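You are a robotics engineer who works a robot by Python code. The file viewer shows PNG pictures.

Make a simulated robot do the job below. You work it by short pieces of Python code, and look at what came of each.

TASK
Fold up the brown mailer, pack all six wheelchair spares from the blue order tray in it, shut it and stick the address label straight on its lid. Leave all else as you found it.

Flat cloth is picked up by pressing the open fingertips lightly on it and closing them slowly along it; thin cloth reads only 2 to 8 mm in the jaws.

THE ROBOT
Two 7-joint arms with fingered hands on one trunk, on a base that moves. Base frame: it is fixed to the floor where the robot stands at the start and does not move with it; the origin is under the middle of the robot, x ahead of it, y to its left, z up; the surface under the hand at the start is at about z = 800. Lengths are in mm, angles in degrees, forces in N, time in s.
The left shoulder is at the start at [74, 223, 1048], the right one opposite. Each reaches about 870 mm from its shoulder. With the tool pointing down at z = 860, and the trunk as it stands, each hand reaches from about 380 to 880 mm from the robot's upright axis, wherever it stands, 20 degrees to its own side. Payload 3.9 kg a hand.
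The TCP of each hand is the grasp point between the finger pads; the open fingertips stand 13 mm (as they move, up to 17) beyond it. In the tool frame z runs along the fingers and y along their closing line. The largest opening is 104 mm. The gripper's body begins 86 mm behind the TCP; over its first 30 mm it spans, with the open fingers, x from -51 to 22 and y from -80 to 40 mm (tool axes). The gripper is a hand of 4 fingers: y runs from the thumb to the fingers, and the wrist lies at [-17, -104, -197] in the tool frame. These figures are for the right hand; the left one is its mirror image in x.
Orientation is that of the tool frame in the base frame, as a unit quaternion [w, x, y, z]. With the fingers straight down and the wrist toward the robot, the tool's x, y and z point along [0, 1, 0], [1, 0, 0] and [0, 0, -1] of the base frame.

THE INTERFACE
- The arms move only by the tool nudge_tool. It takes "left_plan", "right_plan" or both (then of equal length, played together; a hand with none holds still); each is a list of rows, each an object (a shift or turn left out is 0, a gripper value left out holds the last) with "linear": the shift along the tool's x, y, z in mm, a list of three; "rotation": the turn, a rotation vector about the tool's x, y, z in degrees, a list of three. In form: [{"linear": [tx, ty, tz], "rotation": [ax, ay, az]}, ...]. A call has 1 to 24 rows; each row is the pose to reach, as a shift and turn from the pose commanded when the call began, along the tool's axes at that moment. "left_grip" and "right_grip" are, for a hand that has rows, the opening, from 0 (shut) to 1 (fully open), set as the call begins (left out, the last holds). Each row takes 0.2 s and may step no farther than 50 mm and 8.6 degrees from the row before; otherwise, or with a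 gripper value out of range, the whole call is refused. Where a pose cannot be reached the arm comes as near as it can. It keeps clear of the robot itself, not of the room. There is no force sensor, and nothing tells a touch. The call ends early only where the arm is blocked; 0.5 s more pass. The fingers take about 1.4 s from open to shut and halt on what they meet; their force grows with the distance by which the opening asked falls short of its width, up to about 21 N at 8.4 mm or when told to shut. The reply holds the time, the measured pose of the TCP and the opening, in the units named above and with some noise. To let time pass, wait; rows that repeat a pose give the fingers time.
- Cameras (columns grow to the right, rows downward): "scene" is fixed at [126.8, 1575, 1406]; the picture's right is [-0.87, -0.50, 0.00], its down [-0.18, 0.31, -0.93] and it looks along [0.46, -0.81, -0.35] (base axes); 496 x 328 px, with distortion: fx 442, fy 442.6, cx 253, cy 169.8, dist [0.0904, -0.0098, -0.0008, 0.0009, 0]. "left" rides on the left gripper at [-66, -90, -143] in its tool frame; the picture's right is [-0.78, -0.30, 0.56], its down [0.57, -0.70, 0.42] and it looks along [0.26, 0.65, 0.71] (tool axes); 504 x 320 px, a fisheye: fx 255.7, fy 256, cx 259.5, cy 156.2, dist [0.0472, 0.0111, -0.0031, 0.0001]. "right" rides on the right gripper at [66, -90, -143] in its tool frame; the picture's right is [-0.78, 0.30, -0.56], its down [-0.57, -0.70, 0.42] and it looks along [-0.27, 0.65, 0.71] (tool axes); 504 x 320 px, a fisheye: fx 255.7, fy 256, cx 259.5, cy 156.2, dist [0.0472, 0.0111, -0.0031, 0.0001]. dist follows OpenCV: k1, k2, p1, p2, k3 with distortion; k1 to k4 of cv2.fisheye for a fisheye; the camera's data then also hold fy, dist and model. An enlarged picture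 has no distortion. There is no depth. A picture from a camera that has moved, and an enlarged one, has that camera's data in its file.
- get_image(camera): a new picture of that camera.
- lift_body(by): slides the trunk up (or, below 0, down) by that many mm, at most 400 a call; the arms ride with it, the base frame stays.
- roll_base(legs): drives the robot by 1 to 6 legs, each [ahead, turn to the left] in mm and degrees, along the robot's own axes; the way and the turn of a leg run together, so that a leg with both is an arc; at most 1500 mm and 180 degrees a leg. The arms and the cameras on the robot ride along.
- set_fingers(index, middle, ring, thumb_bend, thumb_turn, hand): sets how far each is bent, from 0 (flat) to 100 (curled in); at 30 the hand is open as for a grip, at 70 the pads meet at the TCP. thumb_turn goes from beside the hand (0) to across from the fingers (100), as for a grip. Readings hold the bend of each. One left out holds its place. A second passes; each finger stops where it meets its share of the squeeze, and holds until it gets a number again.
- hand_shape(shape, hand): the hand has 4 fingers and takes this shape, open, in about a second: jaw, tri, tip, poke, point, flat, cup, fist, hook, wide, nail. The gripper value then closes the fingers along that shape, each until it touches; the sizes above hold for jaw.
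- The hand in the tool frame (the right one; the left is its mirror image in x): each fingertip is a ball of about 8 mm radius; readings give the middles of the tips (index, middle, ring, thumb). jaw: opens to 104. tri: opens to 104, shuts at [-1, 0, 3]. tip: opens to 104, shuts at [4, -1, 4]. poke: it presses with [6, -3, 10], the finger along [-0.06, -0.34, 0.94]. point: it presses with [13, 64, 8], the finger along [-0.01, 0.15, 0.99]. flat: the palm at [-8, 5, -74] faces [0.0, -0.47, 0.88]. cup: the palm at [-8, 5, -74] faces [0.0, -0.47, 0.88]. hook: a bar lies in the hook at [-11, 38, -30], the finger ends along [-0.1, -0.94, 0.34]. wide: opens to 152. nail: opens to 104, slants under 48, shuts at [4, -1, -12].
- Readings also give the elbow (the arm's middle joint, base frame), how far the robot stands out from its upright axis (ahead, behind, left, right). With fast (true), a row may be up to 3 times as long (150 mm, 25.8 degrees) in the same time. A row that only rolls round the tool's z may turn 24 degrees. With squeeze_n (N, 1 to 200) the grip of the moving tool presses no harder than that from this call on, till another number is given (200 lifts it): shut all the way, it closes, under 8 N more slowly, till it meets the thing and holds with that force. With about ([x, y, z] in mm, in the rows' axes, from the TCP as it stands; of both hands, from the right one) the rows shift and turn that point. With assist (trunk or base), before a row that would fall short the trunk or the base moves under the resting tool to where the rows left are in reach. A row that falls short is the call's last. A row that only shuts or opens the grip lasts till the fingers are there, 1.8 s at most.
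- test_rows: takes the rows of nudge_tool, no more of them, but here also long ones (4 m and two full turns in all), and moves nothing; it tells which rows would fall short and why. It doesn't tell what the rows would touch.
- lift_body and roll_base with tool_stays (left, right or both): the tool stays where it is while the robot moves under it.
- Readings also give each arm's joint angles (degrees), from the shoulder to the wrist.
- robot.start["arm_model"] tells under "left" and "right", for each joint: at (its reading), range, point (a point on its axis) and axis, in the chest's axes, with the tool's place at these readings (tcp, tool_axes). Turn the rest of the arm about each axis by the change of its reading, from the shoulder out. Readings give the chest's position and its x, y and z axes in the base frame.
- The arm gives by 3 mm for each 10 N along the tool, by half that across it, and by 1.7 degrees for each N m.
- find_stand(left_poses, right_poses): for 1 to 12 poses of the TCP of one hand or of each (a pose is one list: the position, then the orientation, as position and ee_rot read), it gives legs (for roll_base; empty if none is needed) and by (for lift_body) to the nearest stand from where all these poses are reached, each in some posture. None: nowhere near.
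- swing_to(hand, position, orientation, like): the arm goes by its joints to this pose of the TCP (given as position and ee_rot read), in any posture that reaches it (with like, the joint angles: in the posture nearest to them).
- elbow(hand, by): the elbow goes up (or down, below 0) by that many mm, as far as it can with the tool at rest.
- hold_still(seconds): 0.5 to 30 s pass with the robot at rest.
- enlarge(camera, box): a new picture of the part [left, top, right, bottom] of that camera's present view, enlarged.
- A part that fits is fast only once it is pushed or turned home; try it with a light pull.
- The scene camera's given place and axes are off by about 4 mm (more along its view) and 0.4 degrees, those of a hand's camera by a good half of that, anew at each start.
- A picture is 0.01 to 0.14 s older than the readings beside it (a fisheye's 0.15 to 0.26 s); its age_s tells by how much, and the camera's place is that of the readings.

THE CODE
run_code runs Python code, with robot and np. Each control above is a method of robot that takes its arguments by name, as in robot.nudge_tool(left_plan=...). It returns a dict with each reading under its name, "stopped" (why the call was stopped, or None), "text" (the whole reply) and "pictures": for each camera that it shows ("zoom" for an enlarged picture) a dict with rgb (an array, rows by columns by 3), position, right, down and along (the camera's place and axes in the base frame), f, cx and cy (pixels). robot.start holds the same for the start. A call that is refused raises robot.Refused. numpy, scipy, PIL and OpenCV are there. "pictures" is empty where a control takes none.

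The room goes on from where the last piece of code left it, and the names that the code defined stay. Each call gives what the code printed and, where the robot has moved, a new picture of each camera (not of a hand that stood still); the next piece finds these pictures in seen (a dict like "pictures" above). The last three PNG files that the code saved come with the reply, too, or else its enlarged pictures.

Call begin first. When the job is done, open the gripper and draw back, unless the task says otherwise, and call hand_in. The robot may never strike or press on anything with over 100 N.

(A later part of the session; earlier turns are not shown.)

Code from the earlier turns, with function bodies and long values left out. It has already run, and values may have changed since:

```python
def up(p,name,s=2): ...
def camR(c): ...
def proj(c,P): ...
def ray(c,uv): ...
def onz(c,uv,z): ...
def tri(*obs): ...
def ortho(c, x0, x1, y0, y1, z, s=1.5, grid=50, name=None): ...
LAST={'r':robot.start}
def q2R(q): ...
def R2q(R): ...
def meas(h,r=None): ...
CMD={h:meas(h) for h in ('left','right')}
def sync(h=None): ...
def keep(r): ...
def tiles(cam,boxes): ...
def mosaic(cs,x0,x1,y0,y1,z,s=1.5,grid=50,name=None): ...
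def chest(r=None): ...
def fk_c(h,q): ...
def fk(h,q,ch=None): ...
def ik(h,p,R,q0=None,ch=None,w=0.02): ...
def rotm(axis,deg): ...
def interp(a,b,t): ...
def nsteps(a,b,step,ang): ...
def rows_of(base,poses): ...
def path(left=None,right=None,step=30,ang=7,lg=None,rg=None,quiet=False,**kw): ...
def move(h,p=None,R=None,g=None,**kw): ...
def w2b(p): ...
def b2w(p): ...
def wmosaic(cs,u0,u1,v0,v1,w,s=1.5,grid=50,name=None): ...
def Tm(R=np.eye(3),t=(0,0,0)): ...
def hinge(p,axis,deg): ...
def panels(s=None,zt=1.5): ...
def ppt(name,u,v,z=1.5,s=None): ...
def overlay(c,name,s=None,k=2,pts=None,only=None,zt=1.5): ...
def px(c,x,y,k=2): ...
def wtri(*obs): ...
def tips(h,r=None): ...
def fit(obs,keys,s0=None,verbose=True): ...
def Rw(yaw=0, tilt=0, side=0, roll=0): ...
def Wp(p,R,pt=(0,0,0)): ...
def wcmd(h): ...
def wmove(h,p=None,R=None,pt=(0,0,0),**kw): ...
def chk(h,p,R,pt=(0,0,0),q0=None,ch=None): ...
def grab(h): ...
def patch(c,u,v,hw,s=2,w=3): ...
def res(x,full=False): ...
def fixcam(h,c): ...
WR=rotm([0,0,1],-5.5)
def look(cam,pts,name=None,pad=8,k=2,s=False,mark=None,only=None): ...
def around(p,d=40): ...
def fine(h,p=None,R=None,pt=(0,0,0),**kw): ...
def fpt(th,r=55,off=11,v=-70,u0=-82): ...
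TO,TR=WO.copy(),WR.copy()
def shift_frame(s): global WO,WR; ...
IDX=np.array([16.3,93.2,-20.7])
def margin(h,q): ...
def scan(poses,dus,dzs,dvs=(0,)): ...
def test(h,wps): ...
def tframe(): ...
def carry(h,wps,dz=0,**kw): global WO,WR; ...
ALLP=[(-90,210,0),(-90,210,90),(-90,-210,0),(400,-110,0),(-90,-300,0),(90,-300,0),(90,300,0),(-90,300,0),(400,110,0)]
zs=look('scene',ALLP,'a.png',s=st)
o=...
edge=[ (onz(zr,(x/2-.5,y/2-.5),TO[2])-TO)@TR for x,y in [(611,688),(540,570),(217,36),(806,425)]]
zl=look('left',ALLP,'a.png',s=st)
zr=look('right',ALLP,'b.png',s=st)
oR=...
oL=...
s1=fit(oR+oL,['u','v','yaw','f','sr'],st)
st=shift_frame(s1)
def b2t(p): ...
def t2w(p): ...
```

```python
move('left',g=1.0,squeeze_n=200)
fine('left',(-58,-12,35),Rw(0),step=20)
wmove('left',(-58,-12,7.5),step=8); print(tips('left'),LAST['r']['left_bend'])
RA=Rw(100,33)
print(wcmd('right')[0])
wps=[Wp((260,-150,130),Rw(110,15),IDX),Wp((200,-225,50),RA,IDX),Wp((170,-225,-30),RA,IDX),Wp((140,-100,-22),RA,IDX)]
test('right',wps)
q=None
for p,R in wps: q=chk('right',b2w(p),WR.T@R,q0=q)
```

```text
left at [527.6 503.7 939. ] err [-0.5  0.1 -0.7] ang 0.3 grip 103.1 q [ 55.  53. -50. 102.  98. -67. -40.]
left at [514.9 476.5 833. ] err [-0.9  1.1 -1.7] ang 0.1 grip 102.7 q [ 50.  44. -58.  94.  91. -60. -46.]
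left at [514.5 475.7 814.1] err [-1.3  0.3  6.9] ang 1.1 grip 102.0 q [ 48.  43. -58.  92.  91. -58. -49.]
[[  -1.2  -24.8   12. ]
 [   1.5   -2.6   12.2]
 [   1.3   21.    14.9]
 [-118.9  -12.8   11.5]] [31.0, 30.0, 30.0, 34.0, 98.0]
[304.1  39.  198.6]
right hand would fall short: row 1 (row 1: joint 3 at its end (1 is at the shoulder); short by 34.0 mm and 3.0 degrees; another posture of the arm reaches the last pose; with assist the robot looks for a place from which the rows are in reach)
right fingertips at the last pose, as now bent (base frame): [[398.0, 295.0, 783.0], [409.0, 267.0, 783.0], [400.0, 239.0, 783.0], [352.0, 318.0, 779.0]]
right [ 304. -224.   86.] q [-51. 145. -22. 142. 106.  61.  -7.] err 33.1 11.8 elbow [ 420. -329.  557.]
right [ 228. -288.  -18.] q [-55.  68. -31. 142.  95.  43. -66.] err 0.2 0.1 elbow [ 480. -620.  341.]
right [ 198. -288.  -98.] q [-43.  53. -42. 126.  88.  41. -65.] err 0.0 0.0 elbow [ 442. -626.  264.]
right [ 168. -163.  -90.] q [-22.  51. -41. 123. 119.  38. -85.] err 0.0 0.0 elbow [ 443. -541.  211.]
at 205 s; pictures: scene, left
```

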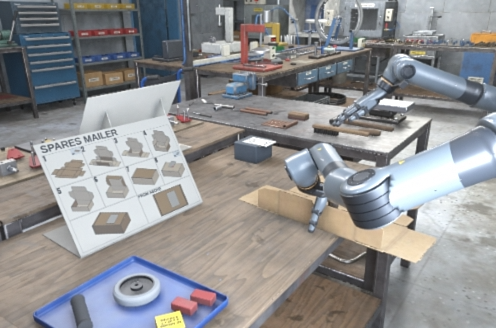

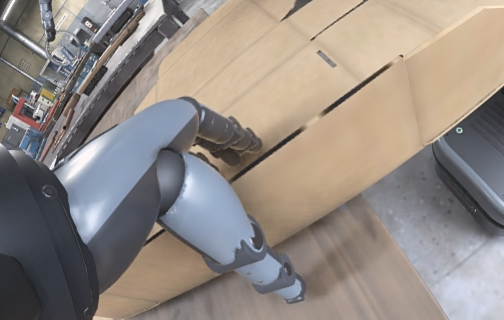

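```python
def go(h,wps,**kw):
    r=robot.test_rows(**{h+'_plan':rows_of(CMD[h],wps[-24:] if len(wps)<=24 else wps[::-1][::int(np.ceil(len(wps)/24))][::-1])})
    if 'every row is in reach' not in r['text']: raise RuntimeError(r['text'])
    return path(**{h:wps},**kw)
go('right',[Wp((280,-30,70),Rw(110,24),IDX)])
r=keep(robot.elbow(hand='right',by=-120)); sync('right'); print(r['right_joint angles'],b2w(r['right_elbow']))
go('right',[Wp((230,-228,40),Rw(105,28),IDX),Wp((170,-228,-30),RA,IDX)])
print(b2w(LAST['r']['right_elbow']),tips('right'))
```

```text
right at [372.7 115.8 812.8] err [-0.2  2.1 -0.1] ang 0.4 grip 95.9 q [-35.  42.  -2. 126.  40. -23.  -5.]
[-19.7, -9.8, 23.0, 128.2, 44.4, -65.4, -50.9] [ 198.5 -546.5  118.7]
Traceback (most recent call last):
  File "code38", line 8, in <module>
    go('right',[Wp((230,-228,40),Rw(105,28),IDX),Wp((170,-228,-30),RA,IDX)])
    ~~^^^^^^^^^^^^^^^^^^^^^^^^^^^^^^^^^^^^^^^^^^^^^^^^^^^^^^^^^^^^^^^^^^^^^^
  File "code38", line 4, in go
    if 'every row is in reach' not in r['text']: raise RuntimeError(r['text'])
                                                 ^^^^^^^^^^^^^^^^^^^^^^^^^^^^^
RuntimeError: right hand would fall short: row 1, 2 (row 1: the arm would meet the robot's body; short by 26.0 mm and 1.0 degrees; another posture of the arm reaches the last pose; with assist the robot looks for a place from which the rows are in reach)
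right fingertips at the last pose, as now bent (base frame): [[267.0, 284.0, 776.0], [278.0, 256.0, 775.0], [269.0, 228.0, 775.0], [221.0, 307.0, 772.0]]
at 209 s; pictures: scene, right, left
```

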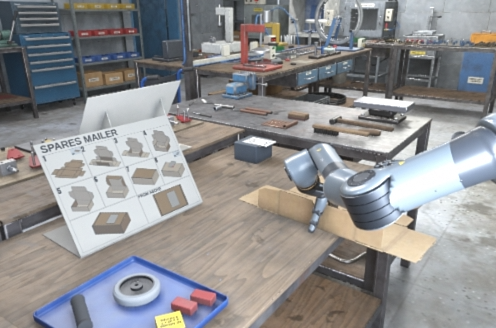

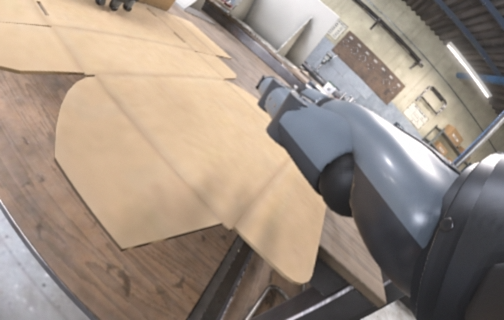

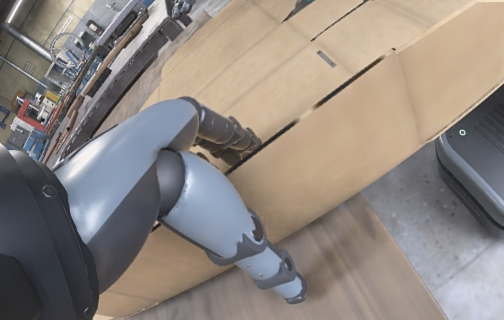

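```python
r=keep(robot.elbow(hand='right',by=60)); sync('right'); print(r['right_joint angles'],b2w(r['right_elbow']))
go('right',[Wp((300,-120,35),Rw(112,28),IDX),Wp((290,-222,25),Rw(112,28),IDX),Wp((270,-222,-35),Rw(108,33),IDX)])
print(b2w(LAST['r']['right_elbow']),tips('right'))
go('right',[Wp((145,-125,-32),RA,IDX)]); fine('right')
print(b2w(LAST['r']['right_elbow']),tips('right'))
```

```text
[-33.0, 27.6, 4.7, 127.8, 47.5, -35.3, -22.2] [ 367.9 -602.4  175.2]
right at [192.9 157.9 696.7] err [-0.6  0.2  0.1] ang 0.1 grip 95.9 q [ -57.   12.   12.  117.  116.  -36. -104.]
[ 274.2 -712.1  224.4] [[ 269.5 -222.6  -30.6]
 [ 292.1 -203.2  -30.3]
 [ 322.4 -204.6  -29.5]
 [ 260.9 -273.6  -32.5]]
right at [303.8 271.7 699.3] err [-2.  -3.4 -0.3] ang 0.2 grip 95.9 q [-41.  30. -23. 122. 112.  15. -97.]
right at [306.6 276.4 699.9] err [0.8 1.3 0.3] ang 0.3 grip 95.9 q [-40.  31. -23. 122. 114.  16. -98.]
[ 364.8 -638.1  195.9] [[ 143.4 -123.9  -27.7]
 [ 168.5 -107.9  -27.5]
 [ 198.4 -113.6  -26.7]
 [ 127.6 -173.1  -29.3]]
at 216 s; pictures: scene, right, left
```

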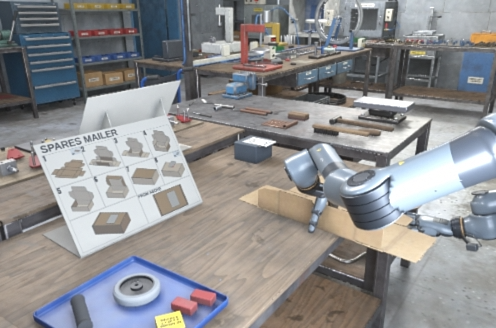

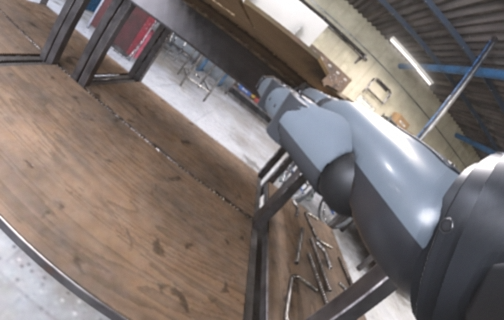

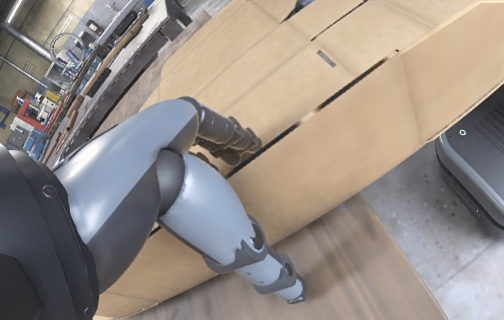

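```python
def bpt(th,r=58,off=10.5,v=-70):
    t=np.radians(th); return np.array([82+r*np.cos(t)+off*np.sin(t),v,1.5+r*np.sin(t)-off*np.cos(t)])
go('right',[Wp((145,-102,-28),RA,IDX)]+[Wp(bpt(t,64-t*0.06,11,-102),Rw(100+t*0.45,33-t*0.12),IDX) for t in range(0,41,5)],step=8,ang=3)
print(tips('right'),tips('left'))
zl=look('left',[(82,-200,0),(82,0,0),(300,-190,200),(330,0,220),(-60,-125,0)],'a.png',s={**st,'b':40})
```

```text
right at [334.5 259.9 768.8] err [ 1.1  1.3 -1.3] ang 0.7 grip 95.9 q [ -22.   69.  -27.  130.  152.   18. -103.]
[[ 134.6  -99.7   31.5]
 [ 152.6  -76.6   34.8]
 [ 183.3  -73.    35.6]
 [ 134.5 -151.5   37.5]] [[   0.7  -23.    14.9]
 [   4.3   -0.6   14.5]
 [   3.1   22.9   18. ]
 [-117.   -11.2   12.1]]
at 219 s; pictures: scene, right, a.png
```

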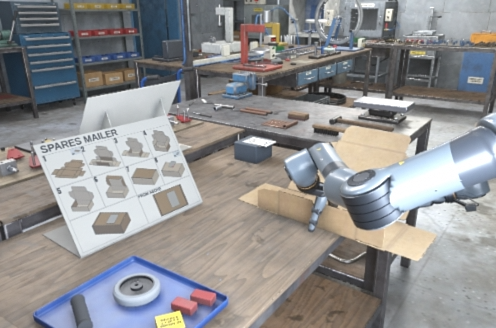

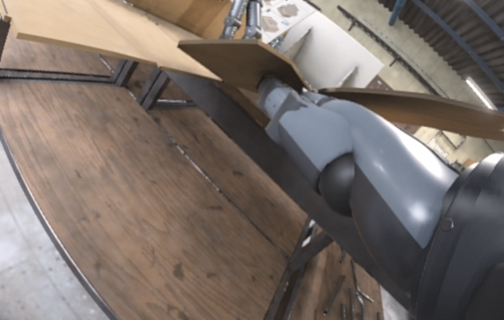

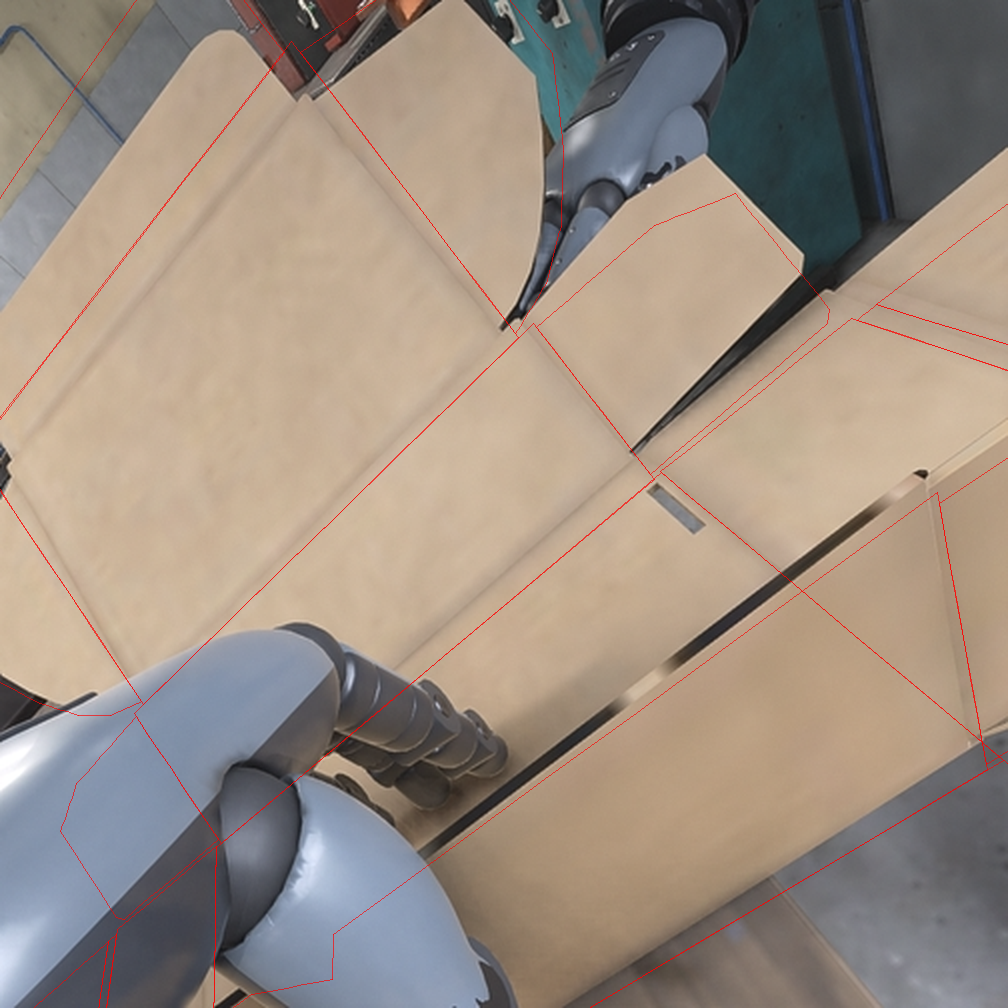

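```python
r=keep(robot.elbow(hand='right',by=-50)); print(r['right_joint angles'],b2w(r['right_elbow']))
wmove('left',wcmd('left')[0]+[0,0,-1.5])
RB=Rw(126,24)
go('right',[Wp(bpt(t,61-(t-40)*0.15,11,-100),RB,IDX) for t in range(44,73,4)],step=8,ang=3)
print(tips('right'),tips('left'))
go('right',[Wp(bpt(t,58,11,-100),RB,IDX) for t in (60,50,40)]+[Wp((150,-100,28),RB,IDX)],step=10)
zl=look('left',[(82,-200,0),(82,0,0),(300,-190,200),(330,0,220),(-60,-125,0)],'a.png',s={**st,'b':40})
```

```text
[-25.6, 64.6, -21.4, 127.9, 163.7, 13.8, -117.2] [ 491.9 -528.5  269.9]
left at [515.1 474.1 814. ] err [-0.7 -1.3  8.3] ang 1.9 grip 102.9 q [ 48.  43. -58.  92.  91. -58. -50.]
right at [343.  273.4 793.8] err [ 1.4 -0.6 -0.6] ang 0.8 grip 0.0 q [ -1.  83. -43. 133. 161.  20. -98.]
[[ 110.3  -97.3   55.9]
 [ 125.3  -71.6   53.9]
 [ 155.2  -63.8   55.3]
 [ 116.8 -148.5   60.9]] [[   1.5  -26.    12.6]
 [   3.6   -3.5   12.3]
 [   4.1   19.9   15.6]
 [-116.3  -13.7   11. ]]
right at [336.7 236.8 771.3] err [1.3 2.5 0.4] ang 0.4 grip 95.9 q [ -8.  83. -39. 129. 145.  14. -86.]
at 226 s; pictures: scene, right, a.png
```

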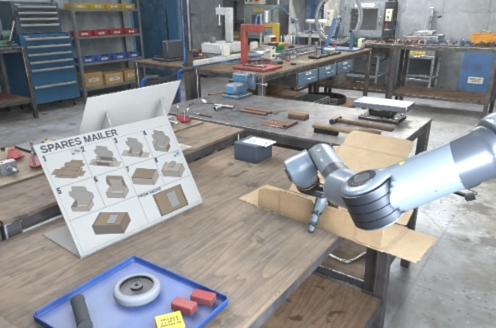

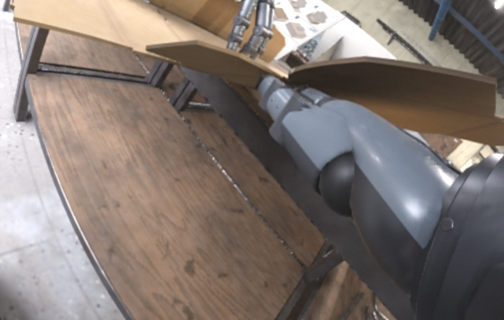

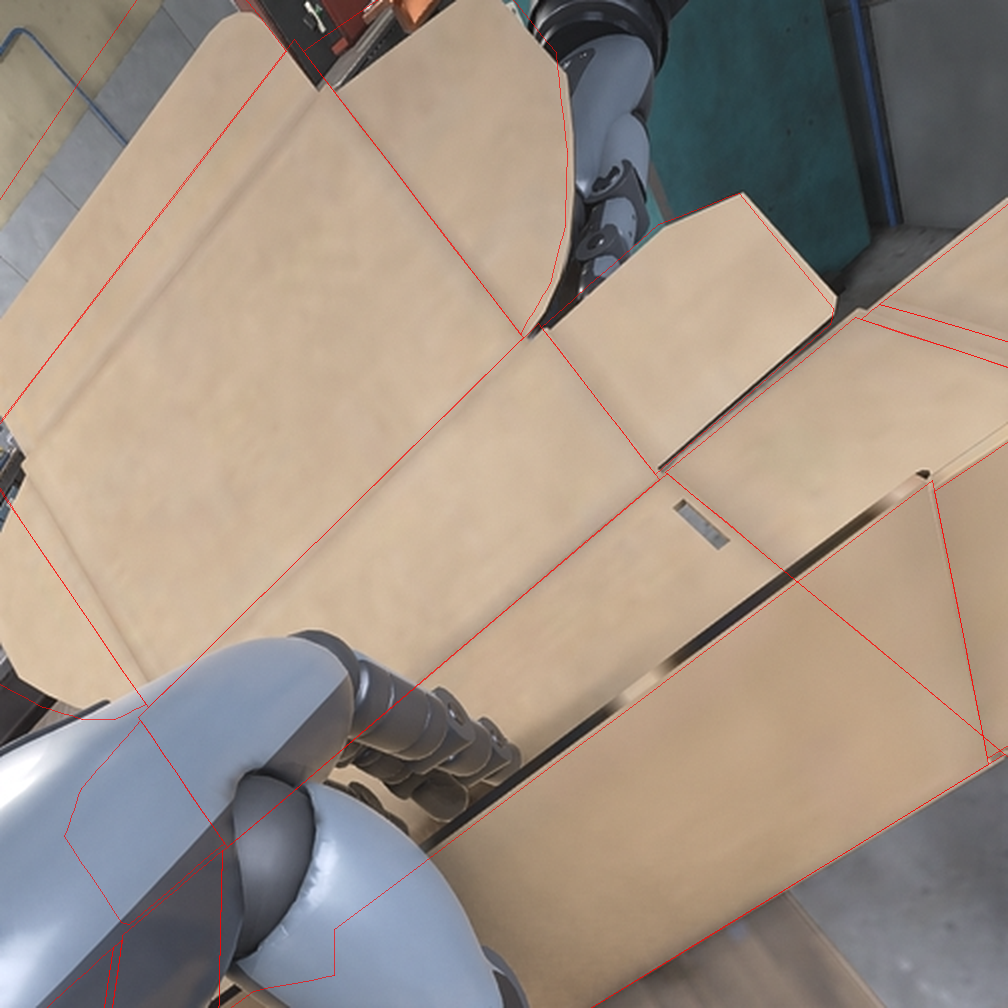

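```python
for RB2 in (Rw(126,24),Rw(122,14),Rw(118,8)):
    q=None
    for t in (35,60,90,115,135): q=chk('right',bpt(t,56,10,-45),RB2,IDX,q)
    test('right',[Wp((150,-45,28),RB2,IDX)]+[Wp(bpt(t,56,10,-45),RB2,IDX) for t in range(40,136,10)])
```

```text
right [134. -45.  25.] q [ 10.  80. -51. 122. 156.  14. -92.] err 0.0 0.0 elbow [ 507. -407.  332.]
right [119. -45.  45.] q [ 15.  82. -54. 125. 162.  17. -94.] err 0.0 0.0 elbow [ 508. -397.  345.]
right [ 92. -45.  58.] q [ 28.  82. -66. 128. 162.  23. -91.] err 0.0 0.0 elbow [ 502. -369.  356.]
right [ 67. -45.  56.] q [ 35.  79. -74. 128. 162.  28. -89.] err 0.0 0.0 elbow [ 492. -345.  352.]
right [ 49. -45.  48.] q [ 37.  75. -76. 127. 162.  31. -90.] err 0.0 0.0 elbow [ 483. -332.  340.]
every row is in reach
right fingertips at the last pose, as now bent (base frame): [[468.0, 372.0, 856.0], [491.0, 354.0, 855.0], [495.0, 324.0, 856.0], [417.0, 374.0, 861.0]]
right [134. -45.  25.] q [  69.   83. -111.  128.  162.   30.  -74.] err 0.0 0.0 elbow [ 479. -310.  427.]
right [119. -45.  45.] q [  85.   79. -126.  131.  162.   35.  -66.] err 0.0 0.0 elbow [ 457. -283.  458.]
right [ 92. -45.  58.] q [ 100.   65. -139.  133.  162.   44.  -52.] err 0.0 0.0 elbow [ 399. -233.  493.]
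right [ 67. -45.  56.] q [ 106.   50. -145.  132.  162.   52.  -39.] err 0.8 0.9 elbow [ 330. -197.  509.]
right [ 49. -45.  48.] q [ 105.   44. -145.  130.  162.   55.  -35.] err 2.0 2.2 elbow [ 302. -185.  501.]
right hand would fall short: row 10, 11 (row 10: joint 3, 5 at its end (1 is at the shoulder); short by 3.0 mm and 0.0 degrees; another posture of the arm reaches the last pose; with assist the robot looks for a place from which the rows are in reach)
right fingertips at the last pose, as now bent (base frame): [[469.0, 372.0, 856.0], [490.0, 352.0, 853.0], [492.0, 323.0, 856.0], [419.0, 378.0, 869.0]]
right [134. -45.  25.] q [ 101.   64. -145.  130.  162.   42.  -48.] err 0.9 1.2 elbow [ 395. -230.  496.]
right [119. -45.  45.] q [ 104.   65. -145.  133.  162.   42.  -47.] err 2.6 3.2 elbow [ 396. -235.  506.]
right [ 92. -45.  58.] q [ 106.   60. -145.  134.  162.   44.  -43.] err 4.4 5.5 elbow [ 376. -224.  515.]
right [ 67. -45.  56.] q [ 107.   53. -145.  133.  162.   47.  -38.] err 5.7 7.0 elbow [ 345. -206.  517.]
right [ 49. -45.  48.] q [ 107.   47. -145.  132.  162.   49.  -33.] err 6.6 8.0 elbow [ 316. -193.  512.]
right hand would fall short: row 4, 5, 6, 7, 8, 9, 10, 11 (row 4: joint 3, 5 at its end (1 is at the shoulder); short by 12.0 mm and 1.0 degrees; another posture of the arm reaches the last pose; with assist the robot looks for a place from which the rows are in reach)
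right fingertips at the last pose, as now bent (base frame): [[469.0, 372.0, 855.0], [489.0, 351.0, 852.0], [489.0, 321.0, 855.0], [421.0, 382.0, 873.0]]
at 226 s; pictures: scene
```

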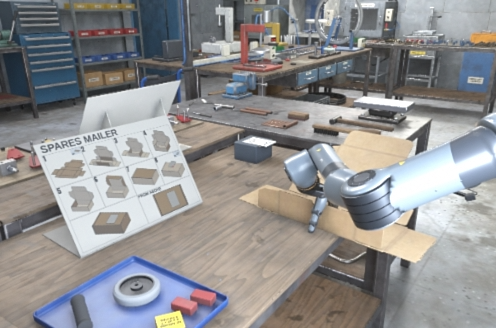

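```python
RB=Rw(126,25)
go('right',[Wp((152,-45,25),RB,IDX)],step=15)
go('right',[Wp(bpt(t,62-(t-35)*0.08,9.5,-45),RB,IDX) for t in range(35,131,5)],step=8,ang=3)
print(tips('right'),tips('left'))
BV=[(82,-200,0),(82,200,0),(82,-190,310),(82,190,310),(-100,0,250),(-90,-210,0),(200,0,250)]
z1=look('scene',BV,'a.png',s={**st,'b':125})
go('right',[Wp(bpt(t,55,10,-45),RB,IDX) for t in range(120,49,-10)],step=10)
keep(robot.hold_still(seconds=1.5))
z2=look('scene',BV,'b.png',s={**st,'b':90})
zl=look('left',[(82,-210,0),(82,0,0),(82,-190,200),(82,0,220),(-60,-125,0)],'c.png',s={**st,'b':90})
```

```text
right at [391.7 227.1 767.5] err [1.4 2.9 0.9] ang 0.2 grip 95.9 q [  6.  80. -48. 121. 148.  12. -85.]
right at [407.6 322.7 794.8] err [2.1 2.  4. ] ang 0.9 grip 0.0 q [ 32.  75. -70. 127. 161.  29. -91.]
[[ 51.8 -42.5  63.2]
 [ 67.2 -17.5  57.9]
 [ 97.1  -9.6  59.1]
 [ 59.3 -94.7  62.9]] [[  -0.1  -24.3   12.2]
 [   3.3   -2.1   11.2]
 [   2.3   21.5   15.4]
 [-117.3  -13.5   11.2]]
right at [396.2 253.2 779.4] err [1.7 2.3 0.6] ang 0.2 grip 95.6 q [ 22.  83. -65. 126. 147.  20. -78.]
at 238 s; pictures: scene, right, left, a.png, b.png, c.png
```

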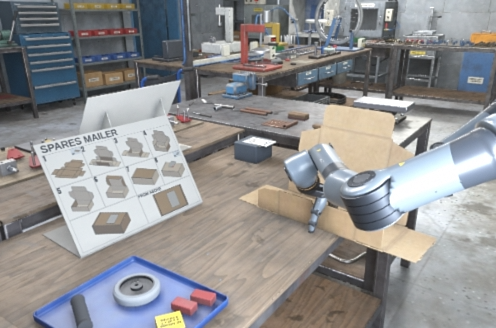

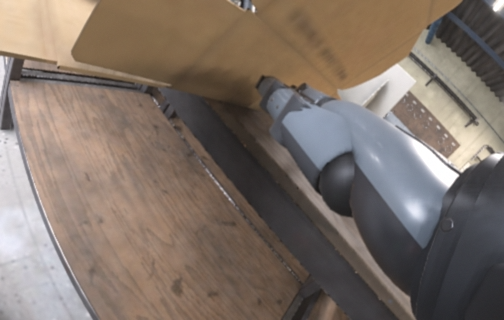

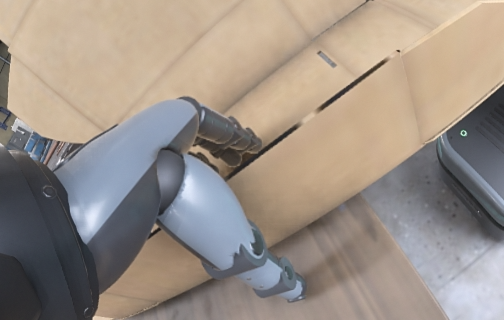

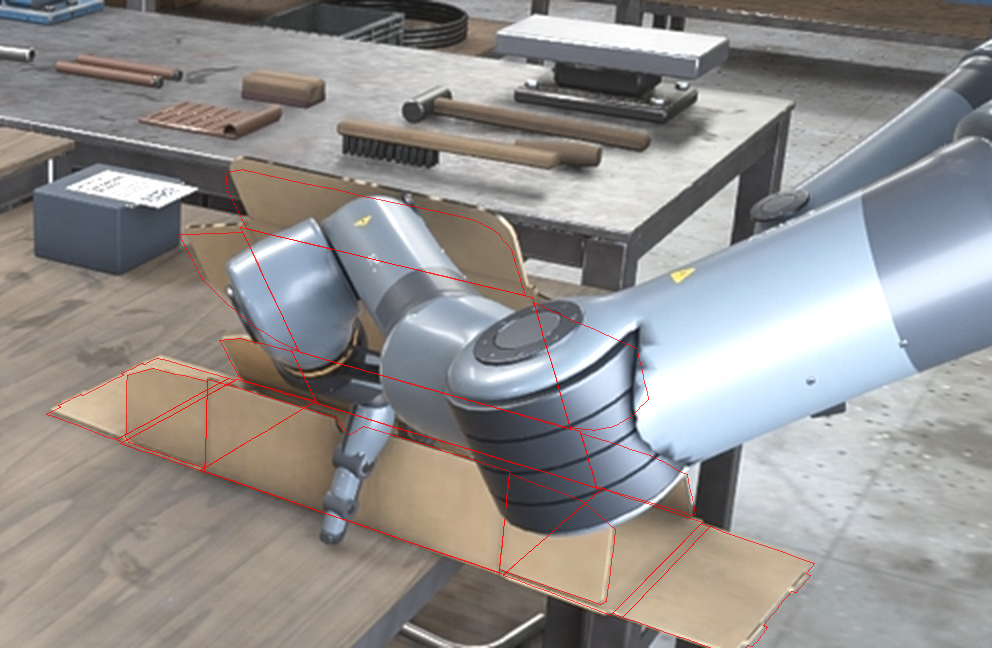

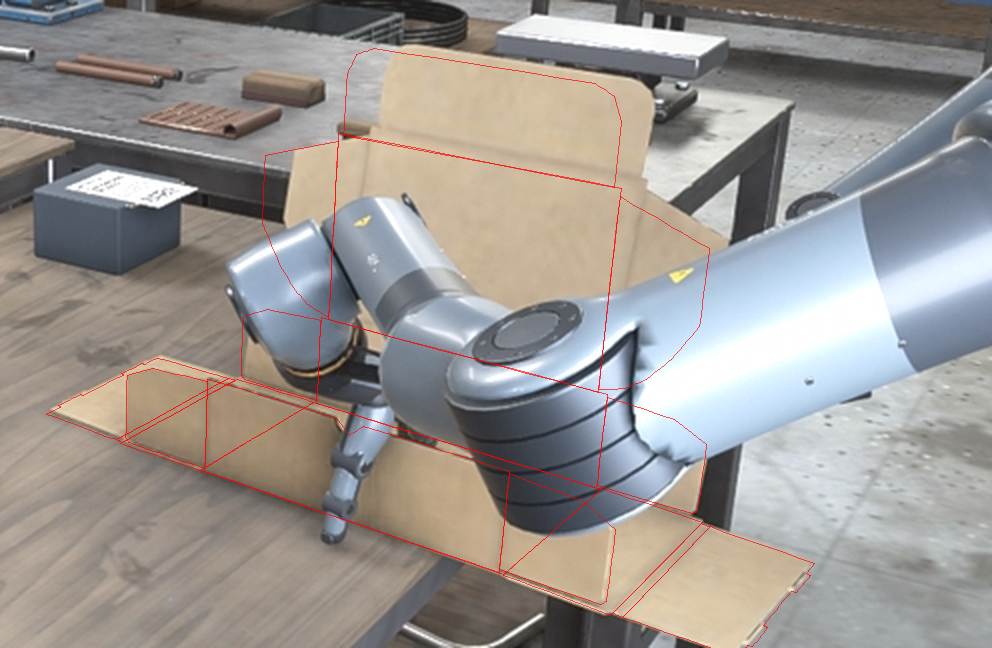

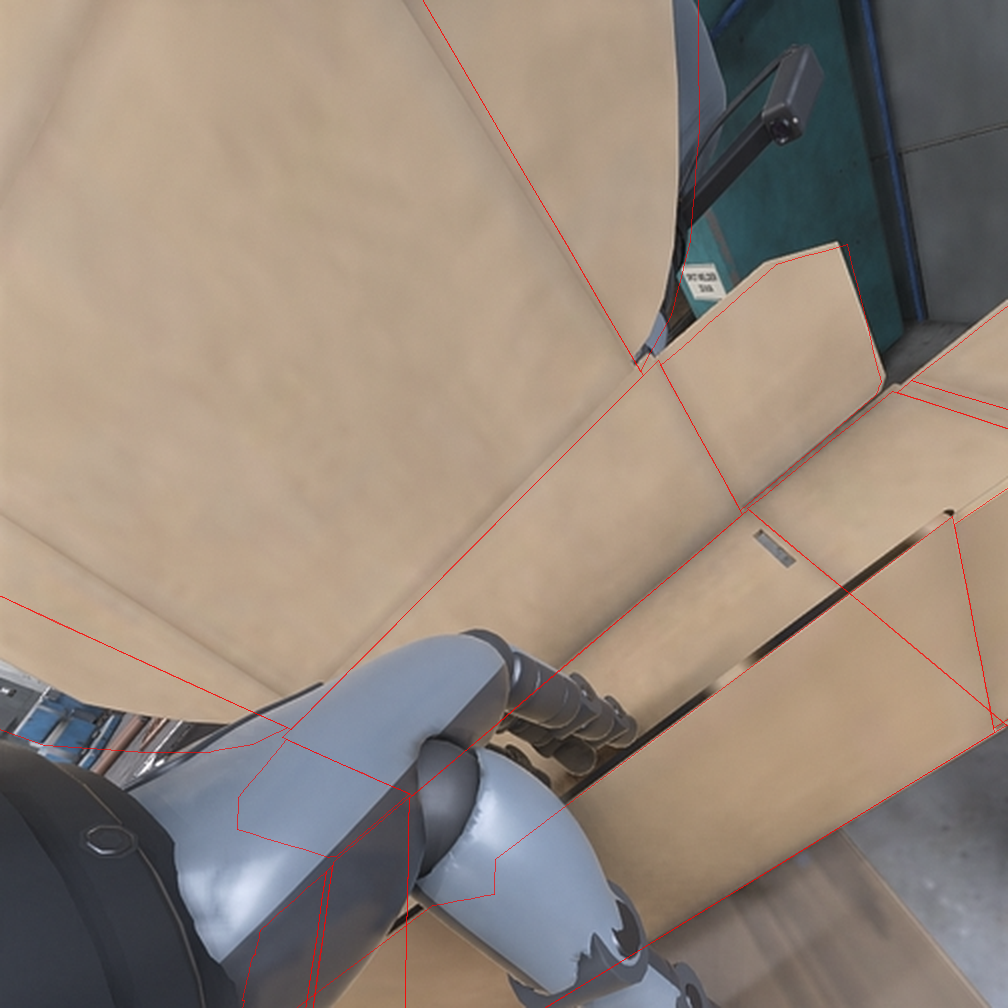

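```python
o=[(zl,836,243,'ebr',142,-202.5,3),(zl,767,263,'ebr',154.5,-177,3),(z2,294,152,'dl',288.5,186,3),(z2,646,178,'lid',319.5,-117.5,3),(z2,372,125,'lid',319.5,117.5,3)]
fit(o,['b','lid'],{**st,'b':88})
go('right',[Wp(bpt(t,55,9.5,-45),RB,IDX) for t in list(range(60,121,10))+[125,130,134,137]],step=8,ang=3)
print(tips('right'))
go('right',[Wp(bpt(t,55,10,-45),RB,IDX) for t in range(120,49,-10)],step=10)
keep(robot.hold_still(seconds=1.5))
z2=look('scene',BV,'b.png',s={**st,'b':90})
zl=look('left',[(82,-210,0),(82,0,0),(82,-190,200),(82,0,220),(-60,-125,0)],'c.png',s={**st,'b':90})
```

```text
{'b': 81.1, 'lid': -6.0} res [0.7 0.9 1.5 2.1 2.1]
right at [406.7 327.4 790.6] err [0.2 0.7 3.1] ang 1.1 grip 0.0 q [ 33.  74. -72. 127. 160.  30. -90.]
[[ 47.1 -43.6  54.2]
 [ 63.5 -18.7  53.7]
 [ 93.4 -11.1  54.8]
 [ 54.9 -95.8  58.8]]
right at [395.9 253.6 779.6] err [1.4 2.7 0.8] ang 0.2 grip 96.0 q [ 24.  83. -66. 126. 146.  21. -77.]
at 252 s; pictures: scene, b.png, c.png
```

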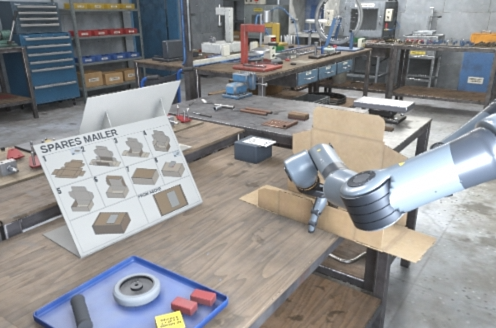

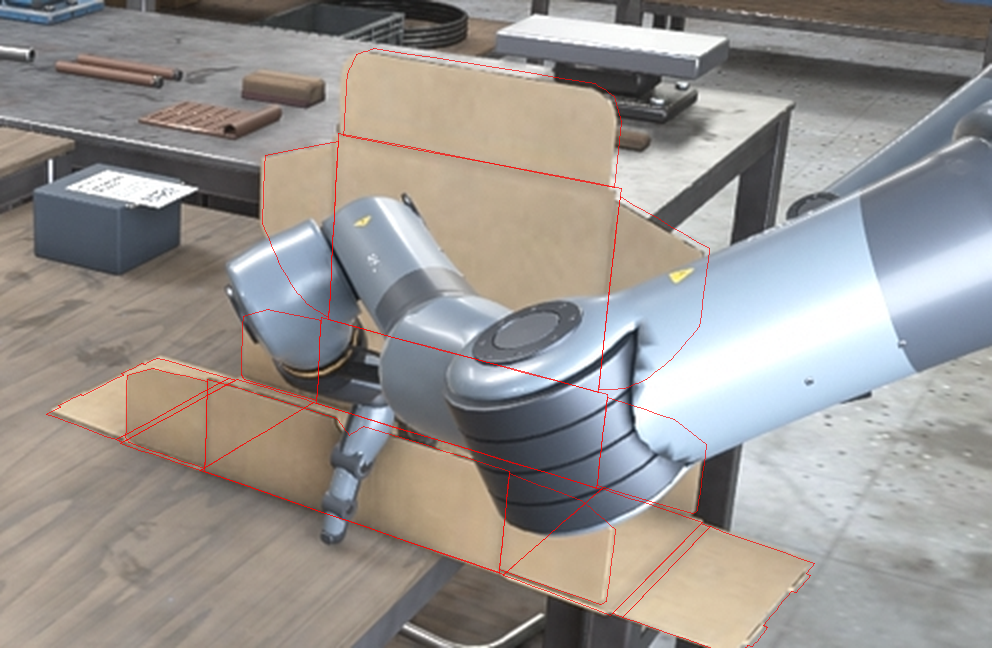

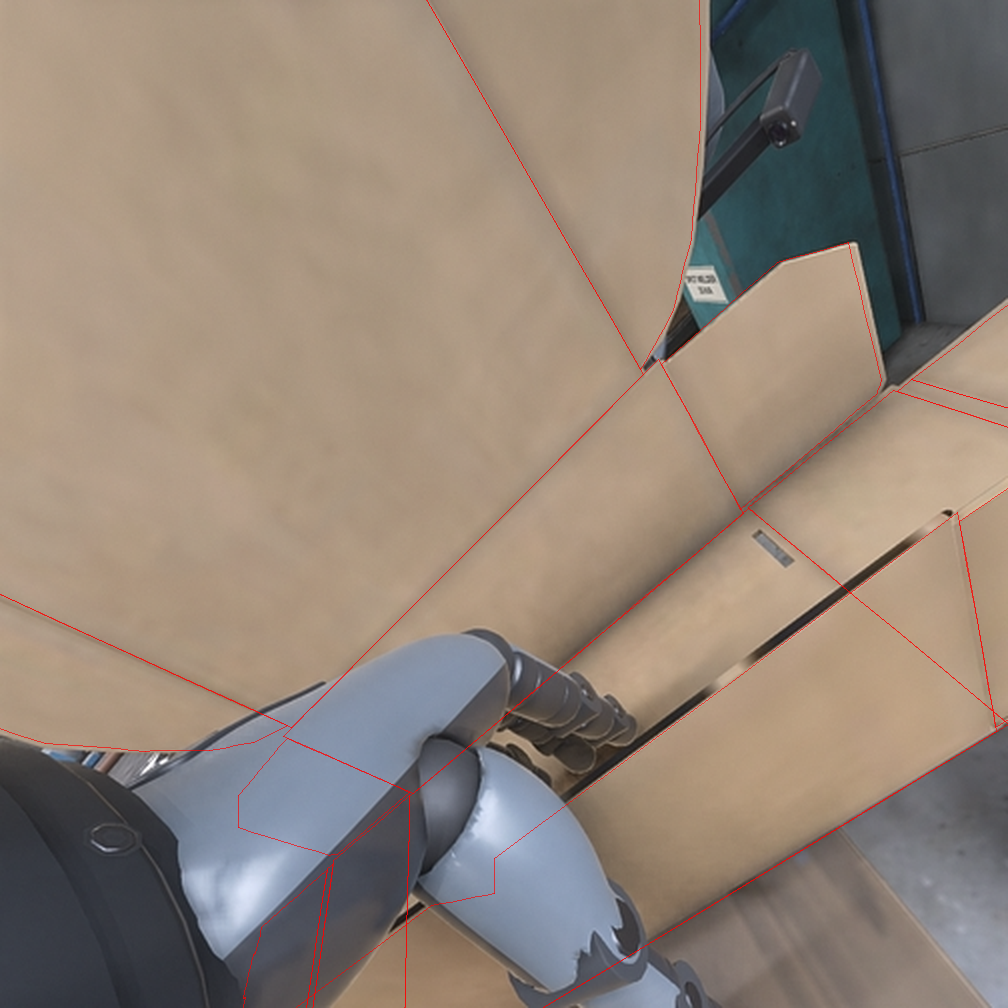

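```python
st={'f':91,'b':91}
go('right',[Wp((260,-30,70),Rw(115,25),IDX)])
keep(robot.set_fingers(index=0,middle=100,ring=100,thumb_bend=100,thumb_turn=86,hand='right')); keep(robot.hold_still(seconds=1.5))
print(LAST['r']['right_fingertips'],LAST['r']['right_bend'])
p,R=Wp((290,0,90),Rw(100,5),IDX)
q=chk('right',b2w(p),WR.T@R,q0=[0,40,-10,120,30,-50,0])
def swing(h,p,R,like):
    r=keep(robot.swing_to(hand=h,position=[float(x) for x in p],orientation=R2q(R),like=[float(x) for x in like])); sync(h); print(h,r[h+'_joint angles'],b2w(r[h+'_elbow'])); return r
swing('right',p,R,q); print(tips('right'), b2w(LAST['r']['left_elbow']))
```

```text
right at [383.1 129.9 810.6] err [ 3.1  2.3 -1. ] ang 0.5 grip 96.0 q [ 10.  99. -56. 128. 127.  23. -49.]
[[17.4, 95.2, -24.2], [-11.4, 0.6, -2.1], [-28.7, -2.3, -9.2], [23.2, 34.1, -34.4]] [0.0, 74.0, 75.0, 100.0, 74.0]
right [322. -87.  61.] q [-21.  37.   1. 133.  29. -64.  12.] err 0.0 0.0 elbow [ 408. -542.  173.]
right [-22.0, 36.8, 1.3, 133.0, 28.5, -63.2, 12.5] [ 406.5 -543.2  175.4]
[[ 289.    -0.7   93.7]
 [ 336.2 -107.3  103.2]
 [ 354.6 -106.2  111.4]
 [ 299.   -61.7   97.4]] [-369.5 -278.4  269.7]
at 261 s; pictures: scene, right
```

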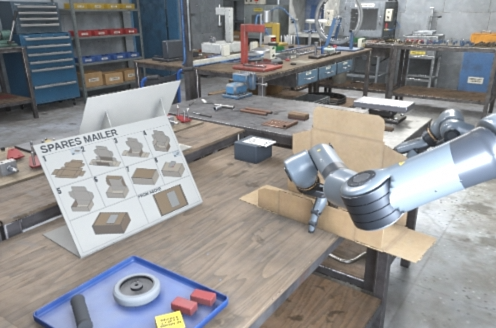

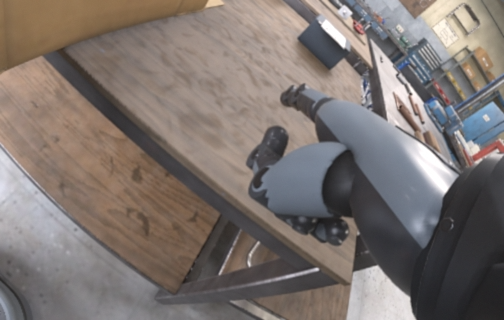

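```python
def pshape(h):
    keep(robot.hand_shape(shape='flat',hand=h)); keep(robot.hand_shape(shape='point',hand=h)); keep(robot.hold_still(seconds=1.0))
    keep(robot.set_fingers(index=0,hand=h)); keep(robot.hold_still(seconds=1.0)); print(LAST['r'][h+'_fingertips'],LAST['r'][h+'_bend'])
pshape('right')
IDX=np.array(LAST['r']['right_fingertips'][0])
RP=Rw(80,5)
q=None; wps=[]
for p,R in [((250,-130,90),Rw(100,5)),((150,-235,70),Rw(90,5)),((40,-235,70),Rw(70,5)),((40,-150,150),Rw(70,5)),((50,-70,215),RP),((130,-70,215),RP),((230,-70,150),RP)]:
    q=chk('right',p,R,IDX,q); wps.append(Wp(p,R,IDX))
test('right',wps)
```

```text
[[16.3, 92.5, -21.3], [-11.7, -6.9, -55.8], [-30.0, -10.4, -61.1], [18.9, 30.1, -26.5]] [1.0, 100.0, 100.0, 99.0, 87.0]
right [ 250 -130   90] q [-20. -21.  12. 142.   8. -93. -34.] err 35.5 9.3 elbow [ 136. -535.  129.]
right [ 150 -235   70] q [-64.  39. -43. 142. -66. -45.  73.] err 18.0 6.1 elbow [ 370. -721.  300.]
right [  40 -235   70] q [-61.   3. -67. 126. -84. -66.  70.] err 0.0 0.0 elbow [ 194. -726.  241.]
right [  40 -150  150] q [-55. -17. -70. 129. -80. -72.  45.] err 0.0 0.0 elbow [ 103. -674.  221.]
right [ 50 -70 215] q [-17. -21. -52. 133. -57. -96.  24.] err 0.0 0.0 elbow [ 108. -528.  140.]
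right [130 -70 215] q [-18. -21. -42. 142. -51. -95.  12.] err 2.6 1.1 elbow [ 111. -531.  138.]
right [230 -70 150] q [-23. -21. -21. 142. -36. -84.   2.] err 15.2 5.2 elbow [ 120. -546.  138.]
right hand would fall short: row 2, 3, 4, 5, 6, 7 (row 2: joint 2, 4 at its end (1 is at the shoulder); short by 141.0 mm and 8.0 degrees; another posture of the arm reaches the last pose; with assist the robot looks for a place from which the rows are in reach)
right fingertips at the last pose, as now bent (base frame): [[419.0, 199.0, 954.0], [310.0, 207.0, 976.0], [301.0, 190.0, 981.0], [357.0, 223.0, 949.0]]
at 268 s; pictures: scene, right
```

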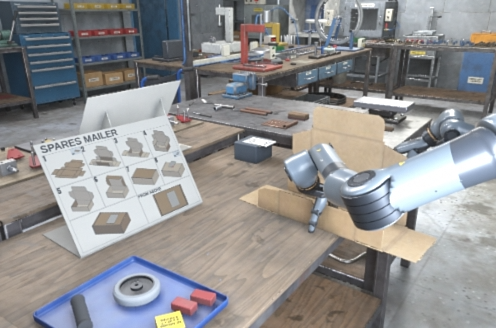

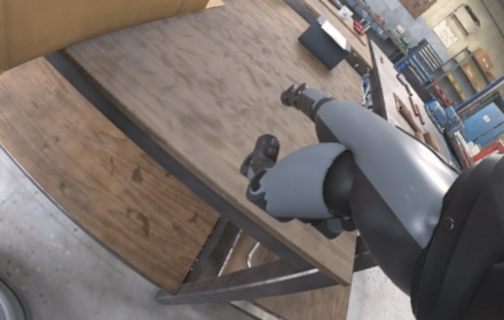

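```python
r=keep(robot.lift_body(by=110,tool_stays='left')); print(r['left_joint angles'],b2w(meas('left')[0]),wcmd('left')[0],tips('left')); sync('right')
RP=Rw(80,22)
q=None; wps=[]
for p,R in [((270,-100,120),Rw(100,15)),((150,-240,70),Rw(100,20)),((40,-240,70),Rw(85,20)),((40,-150,150),Rw(80,22)),((50,-70,215),RP),((130,-70,215),RP),((230,-70,150),RP)]:
    q=chk('right',p,R,IDX,q); wps.append(Wp(p,R,IDX))
test('right',wps)
```

```text
[44.3, 32.8, -61.9, 74.7, 91.6, -51.9, -62.8] [-57.2 -12.4  13.3] [-58. -12.   6.] [[  -0.2  -23.9   11.7]
 [   3.2   -1.6   10.7]
 [   2.2   22.    14.9]
 [-117.8  -12.     9.4]]
right [ 270 -100  120] q [-46.  23.  -6. 132.  17. -31.   0.] err 0.0 0.0 elbow [ 334. -668.  307.]
right [ 150 -240   70] q [-49.  50. -37. 115. -94. -31. 120.] err 0.1 0.0 elbow [ 429. -653.  377.]
right [  40 -240   70] q [-50.  18. -50. 106. -97. -46. 102.] err 0.0 0.0 elbow [ 282. -695.  313.]
right [  40 -150  150] q [-47.   5. -50. 114. -86. -47.  79.] err 0.0 0.0 elbow [ 221. -679.  292.]
right [ 50 -70 215] q [-37.  -5. -47. 120. -70. -52.  54.] err 0.0 0.0 elbow [ 181. -629.  261.]
right [130 -70 215] q [-40.   3. -39. 129. -58. -48.  48.] err 0.0 0.0 elbow [ 222. -646.  266.]
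right [230 -70 150] q [-42.  12. -22. 124. -46. -33.  53.] err 0.0 0.0 elbow [ 272. -658.  278.]
every row is in reach
right fingertips at the last pose, as now bent (base frame): [[415.0, 200.0, 954.0], [305.0, 208.0, 946.0], [294.0, 192.0, 949.0], [358.0, 222.0, 932.0]]
at 274 s; pictures: scene, right
```

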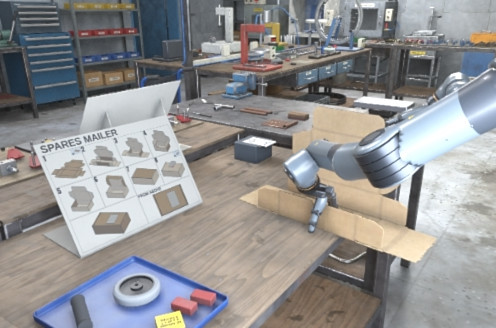

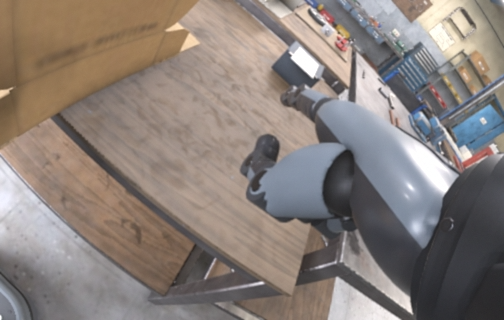

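```python
def ept(ph,e,g,r=55,off=10.5,w=45):
    # e=+1 back ear, -1 front ear ; g=+1 left, -1 right
    t=np.radians(ph); return np.array([e*(82-r*np.sin(t)+off*np.cos(t)),g*(124.5+r*np.cos(t)+off*np.sin(t)),w])
go('right',[Wp((250,-120,110),Rw(100,12),IDX),Wp((125,-180,48),Rw(100,9),IDX)]); fine('right')
go('right',[Wp(ept(t,1,-1),Rw(100-t*0.12,9),IDX) for t in range(-6,127,6)],step=10)
print(tips('right')[0])
EV=[(82,-210,0),(82,-60,0),(82,-190,100),(0,-60,80),(-60,-125,0)]
z1=look('left',EV,'a.png',s={**st,'ebr':125})
go('right',[Wp(ept(t,1,-1,58,12),Rw(88,9),IDX) for t in (110,95,80,70)]+[Wp((20,-190,60),Rw(88,9),IDX)],step=15)
z2=look('left',EV,'b.png',s={**st,'ebr':90})
```

```text
right at [233.5 303.4 813.2] err [0.  0.3 1. ] ang 0.3 grip 50.7 q [-55.  10. -30. 122. -28. -25.  21.]
right at [232.5 301.6 812.4] err [-1.  -1.5  0.2] ang 0.2 grip 50.7 q [-54.  11. -30. 122. -29. -24.  24.]
right at [324.2 405.4 814.9] err [-0.7 -1.3  5.7] ang 1.5 grip 51.2 q [-26.  12. -50. 105. -55. -55.  72.]
[ 32.3 -98.5  59. ]
right at [236.7 426.9 825.6] err [-1.5 -0.1  1.4] ang 0.4 grip 50.7 q [-36.  18. -57. 111. -64. -56.  76.]
at 293 s; pictures: scene, right, left, a.png, b.png
```

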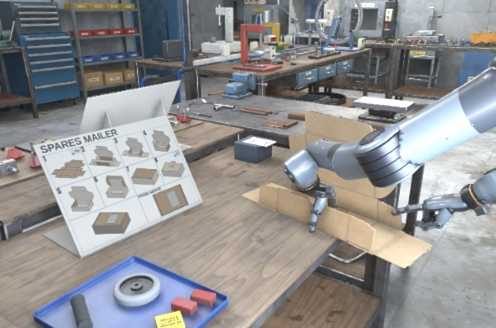

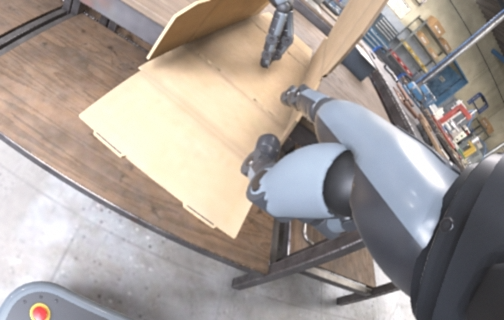

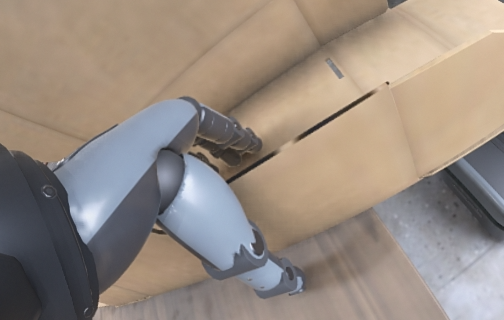

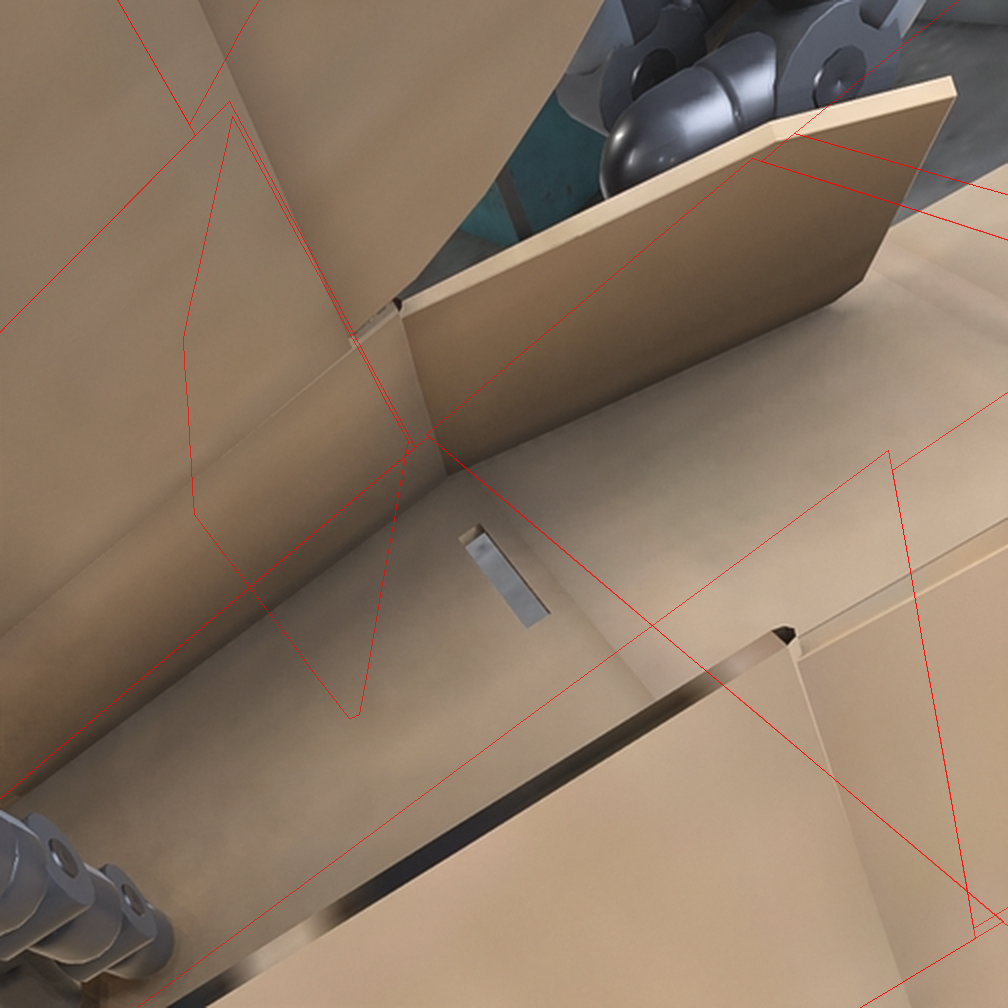

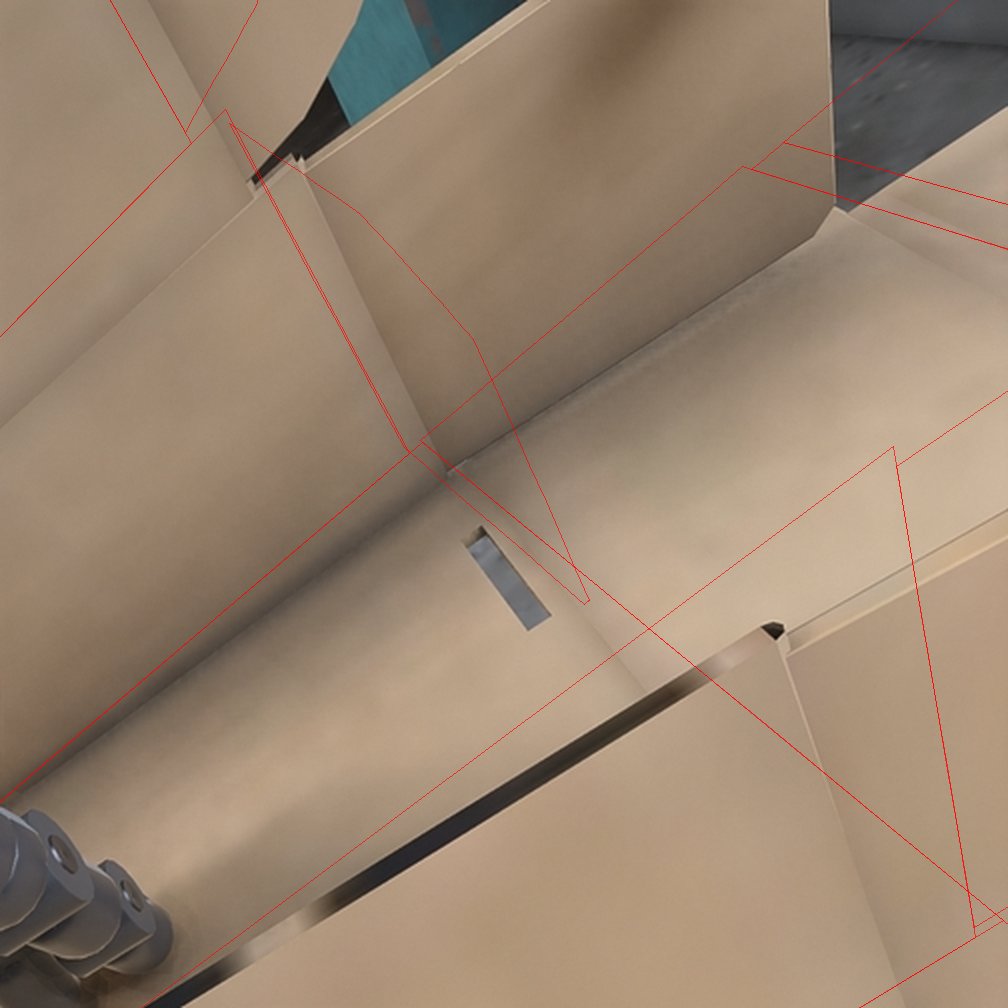

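```python
go('right',[Wp((30,-230,110),Rw(88,0),IDX)])
NV=[(82,-210,0),(82,-60,0),(82,-190,150),(-82,-202,80),(-82,-300,0),(82,-300,0),(-82,0,80),(82,100,0)]
zr=look('right',NV,'a.png',s=st)
zs=look('scene',BV+[(-80,300,0),(80,-300,0),(-80,-300,0)],'b.png',s=st)
zl=look('left',[(82,-210,0),(82,0,0),(82,-190,200),(82,0,220),(-82,-200,0)],'c.png',s=st)
```

```text
right at [191.4 423.3 890.7] err [-1.4 -0.9  2.3] ang 0.2 grip 50.4 q [-44.  20. -62. 128. -57. -66.  60.]
at 296 s; pictures: scene, right, left, a.png, b.png, c.png
```

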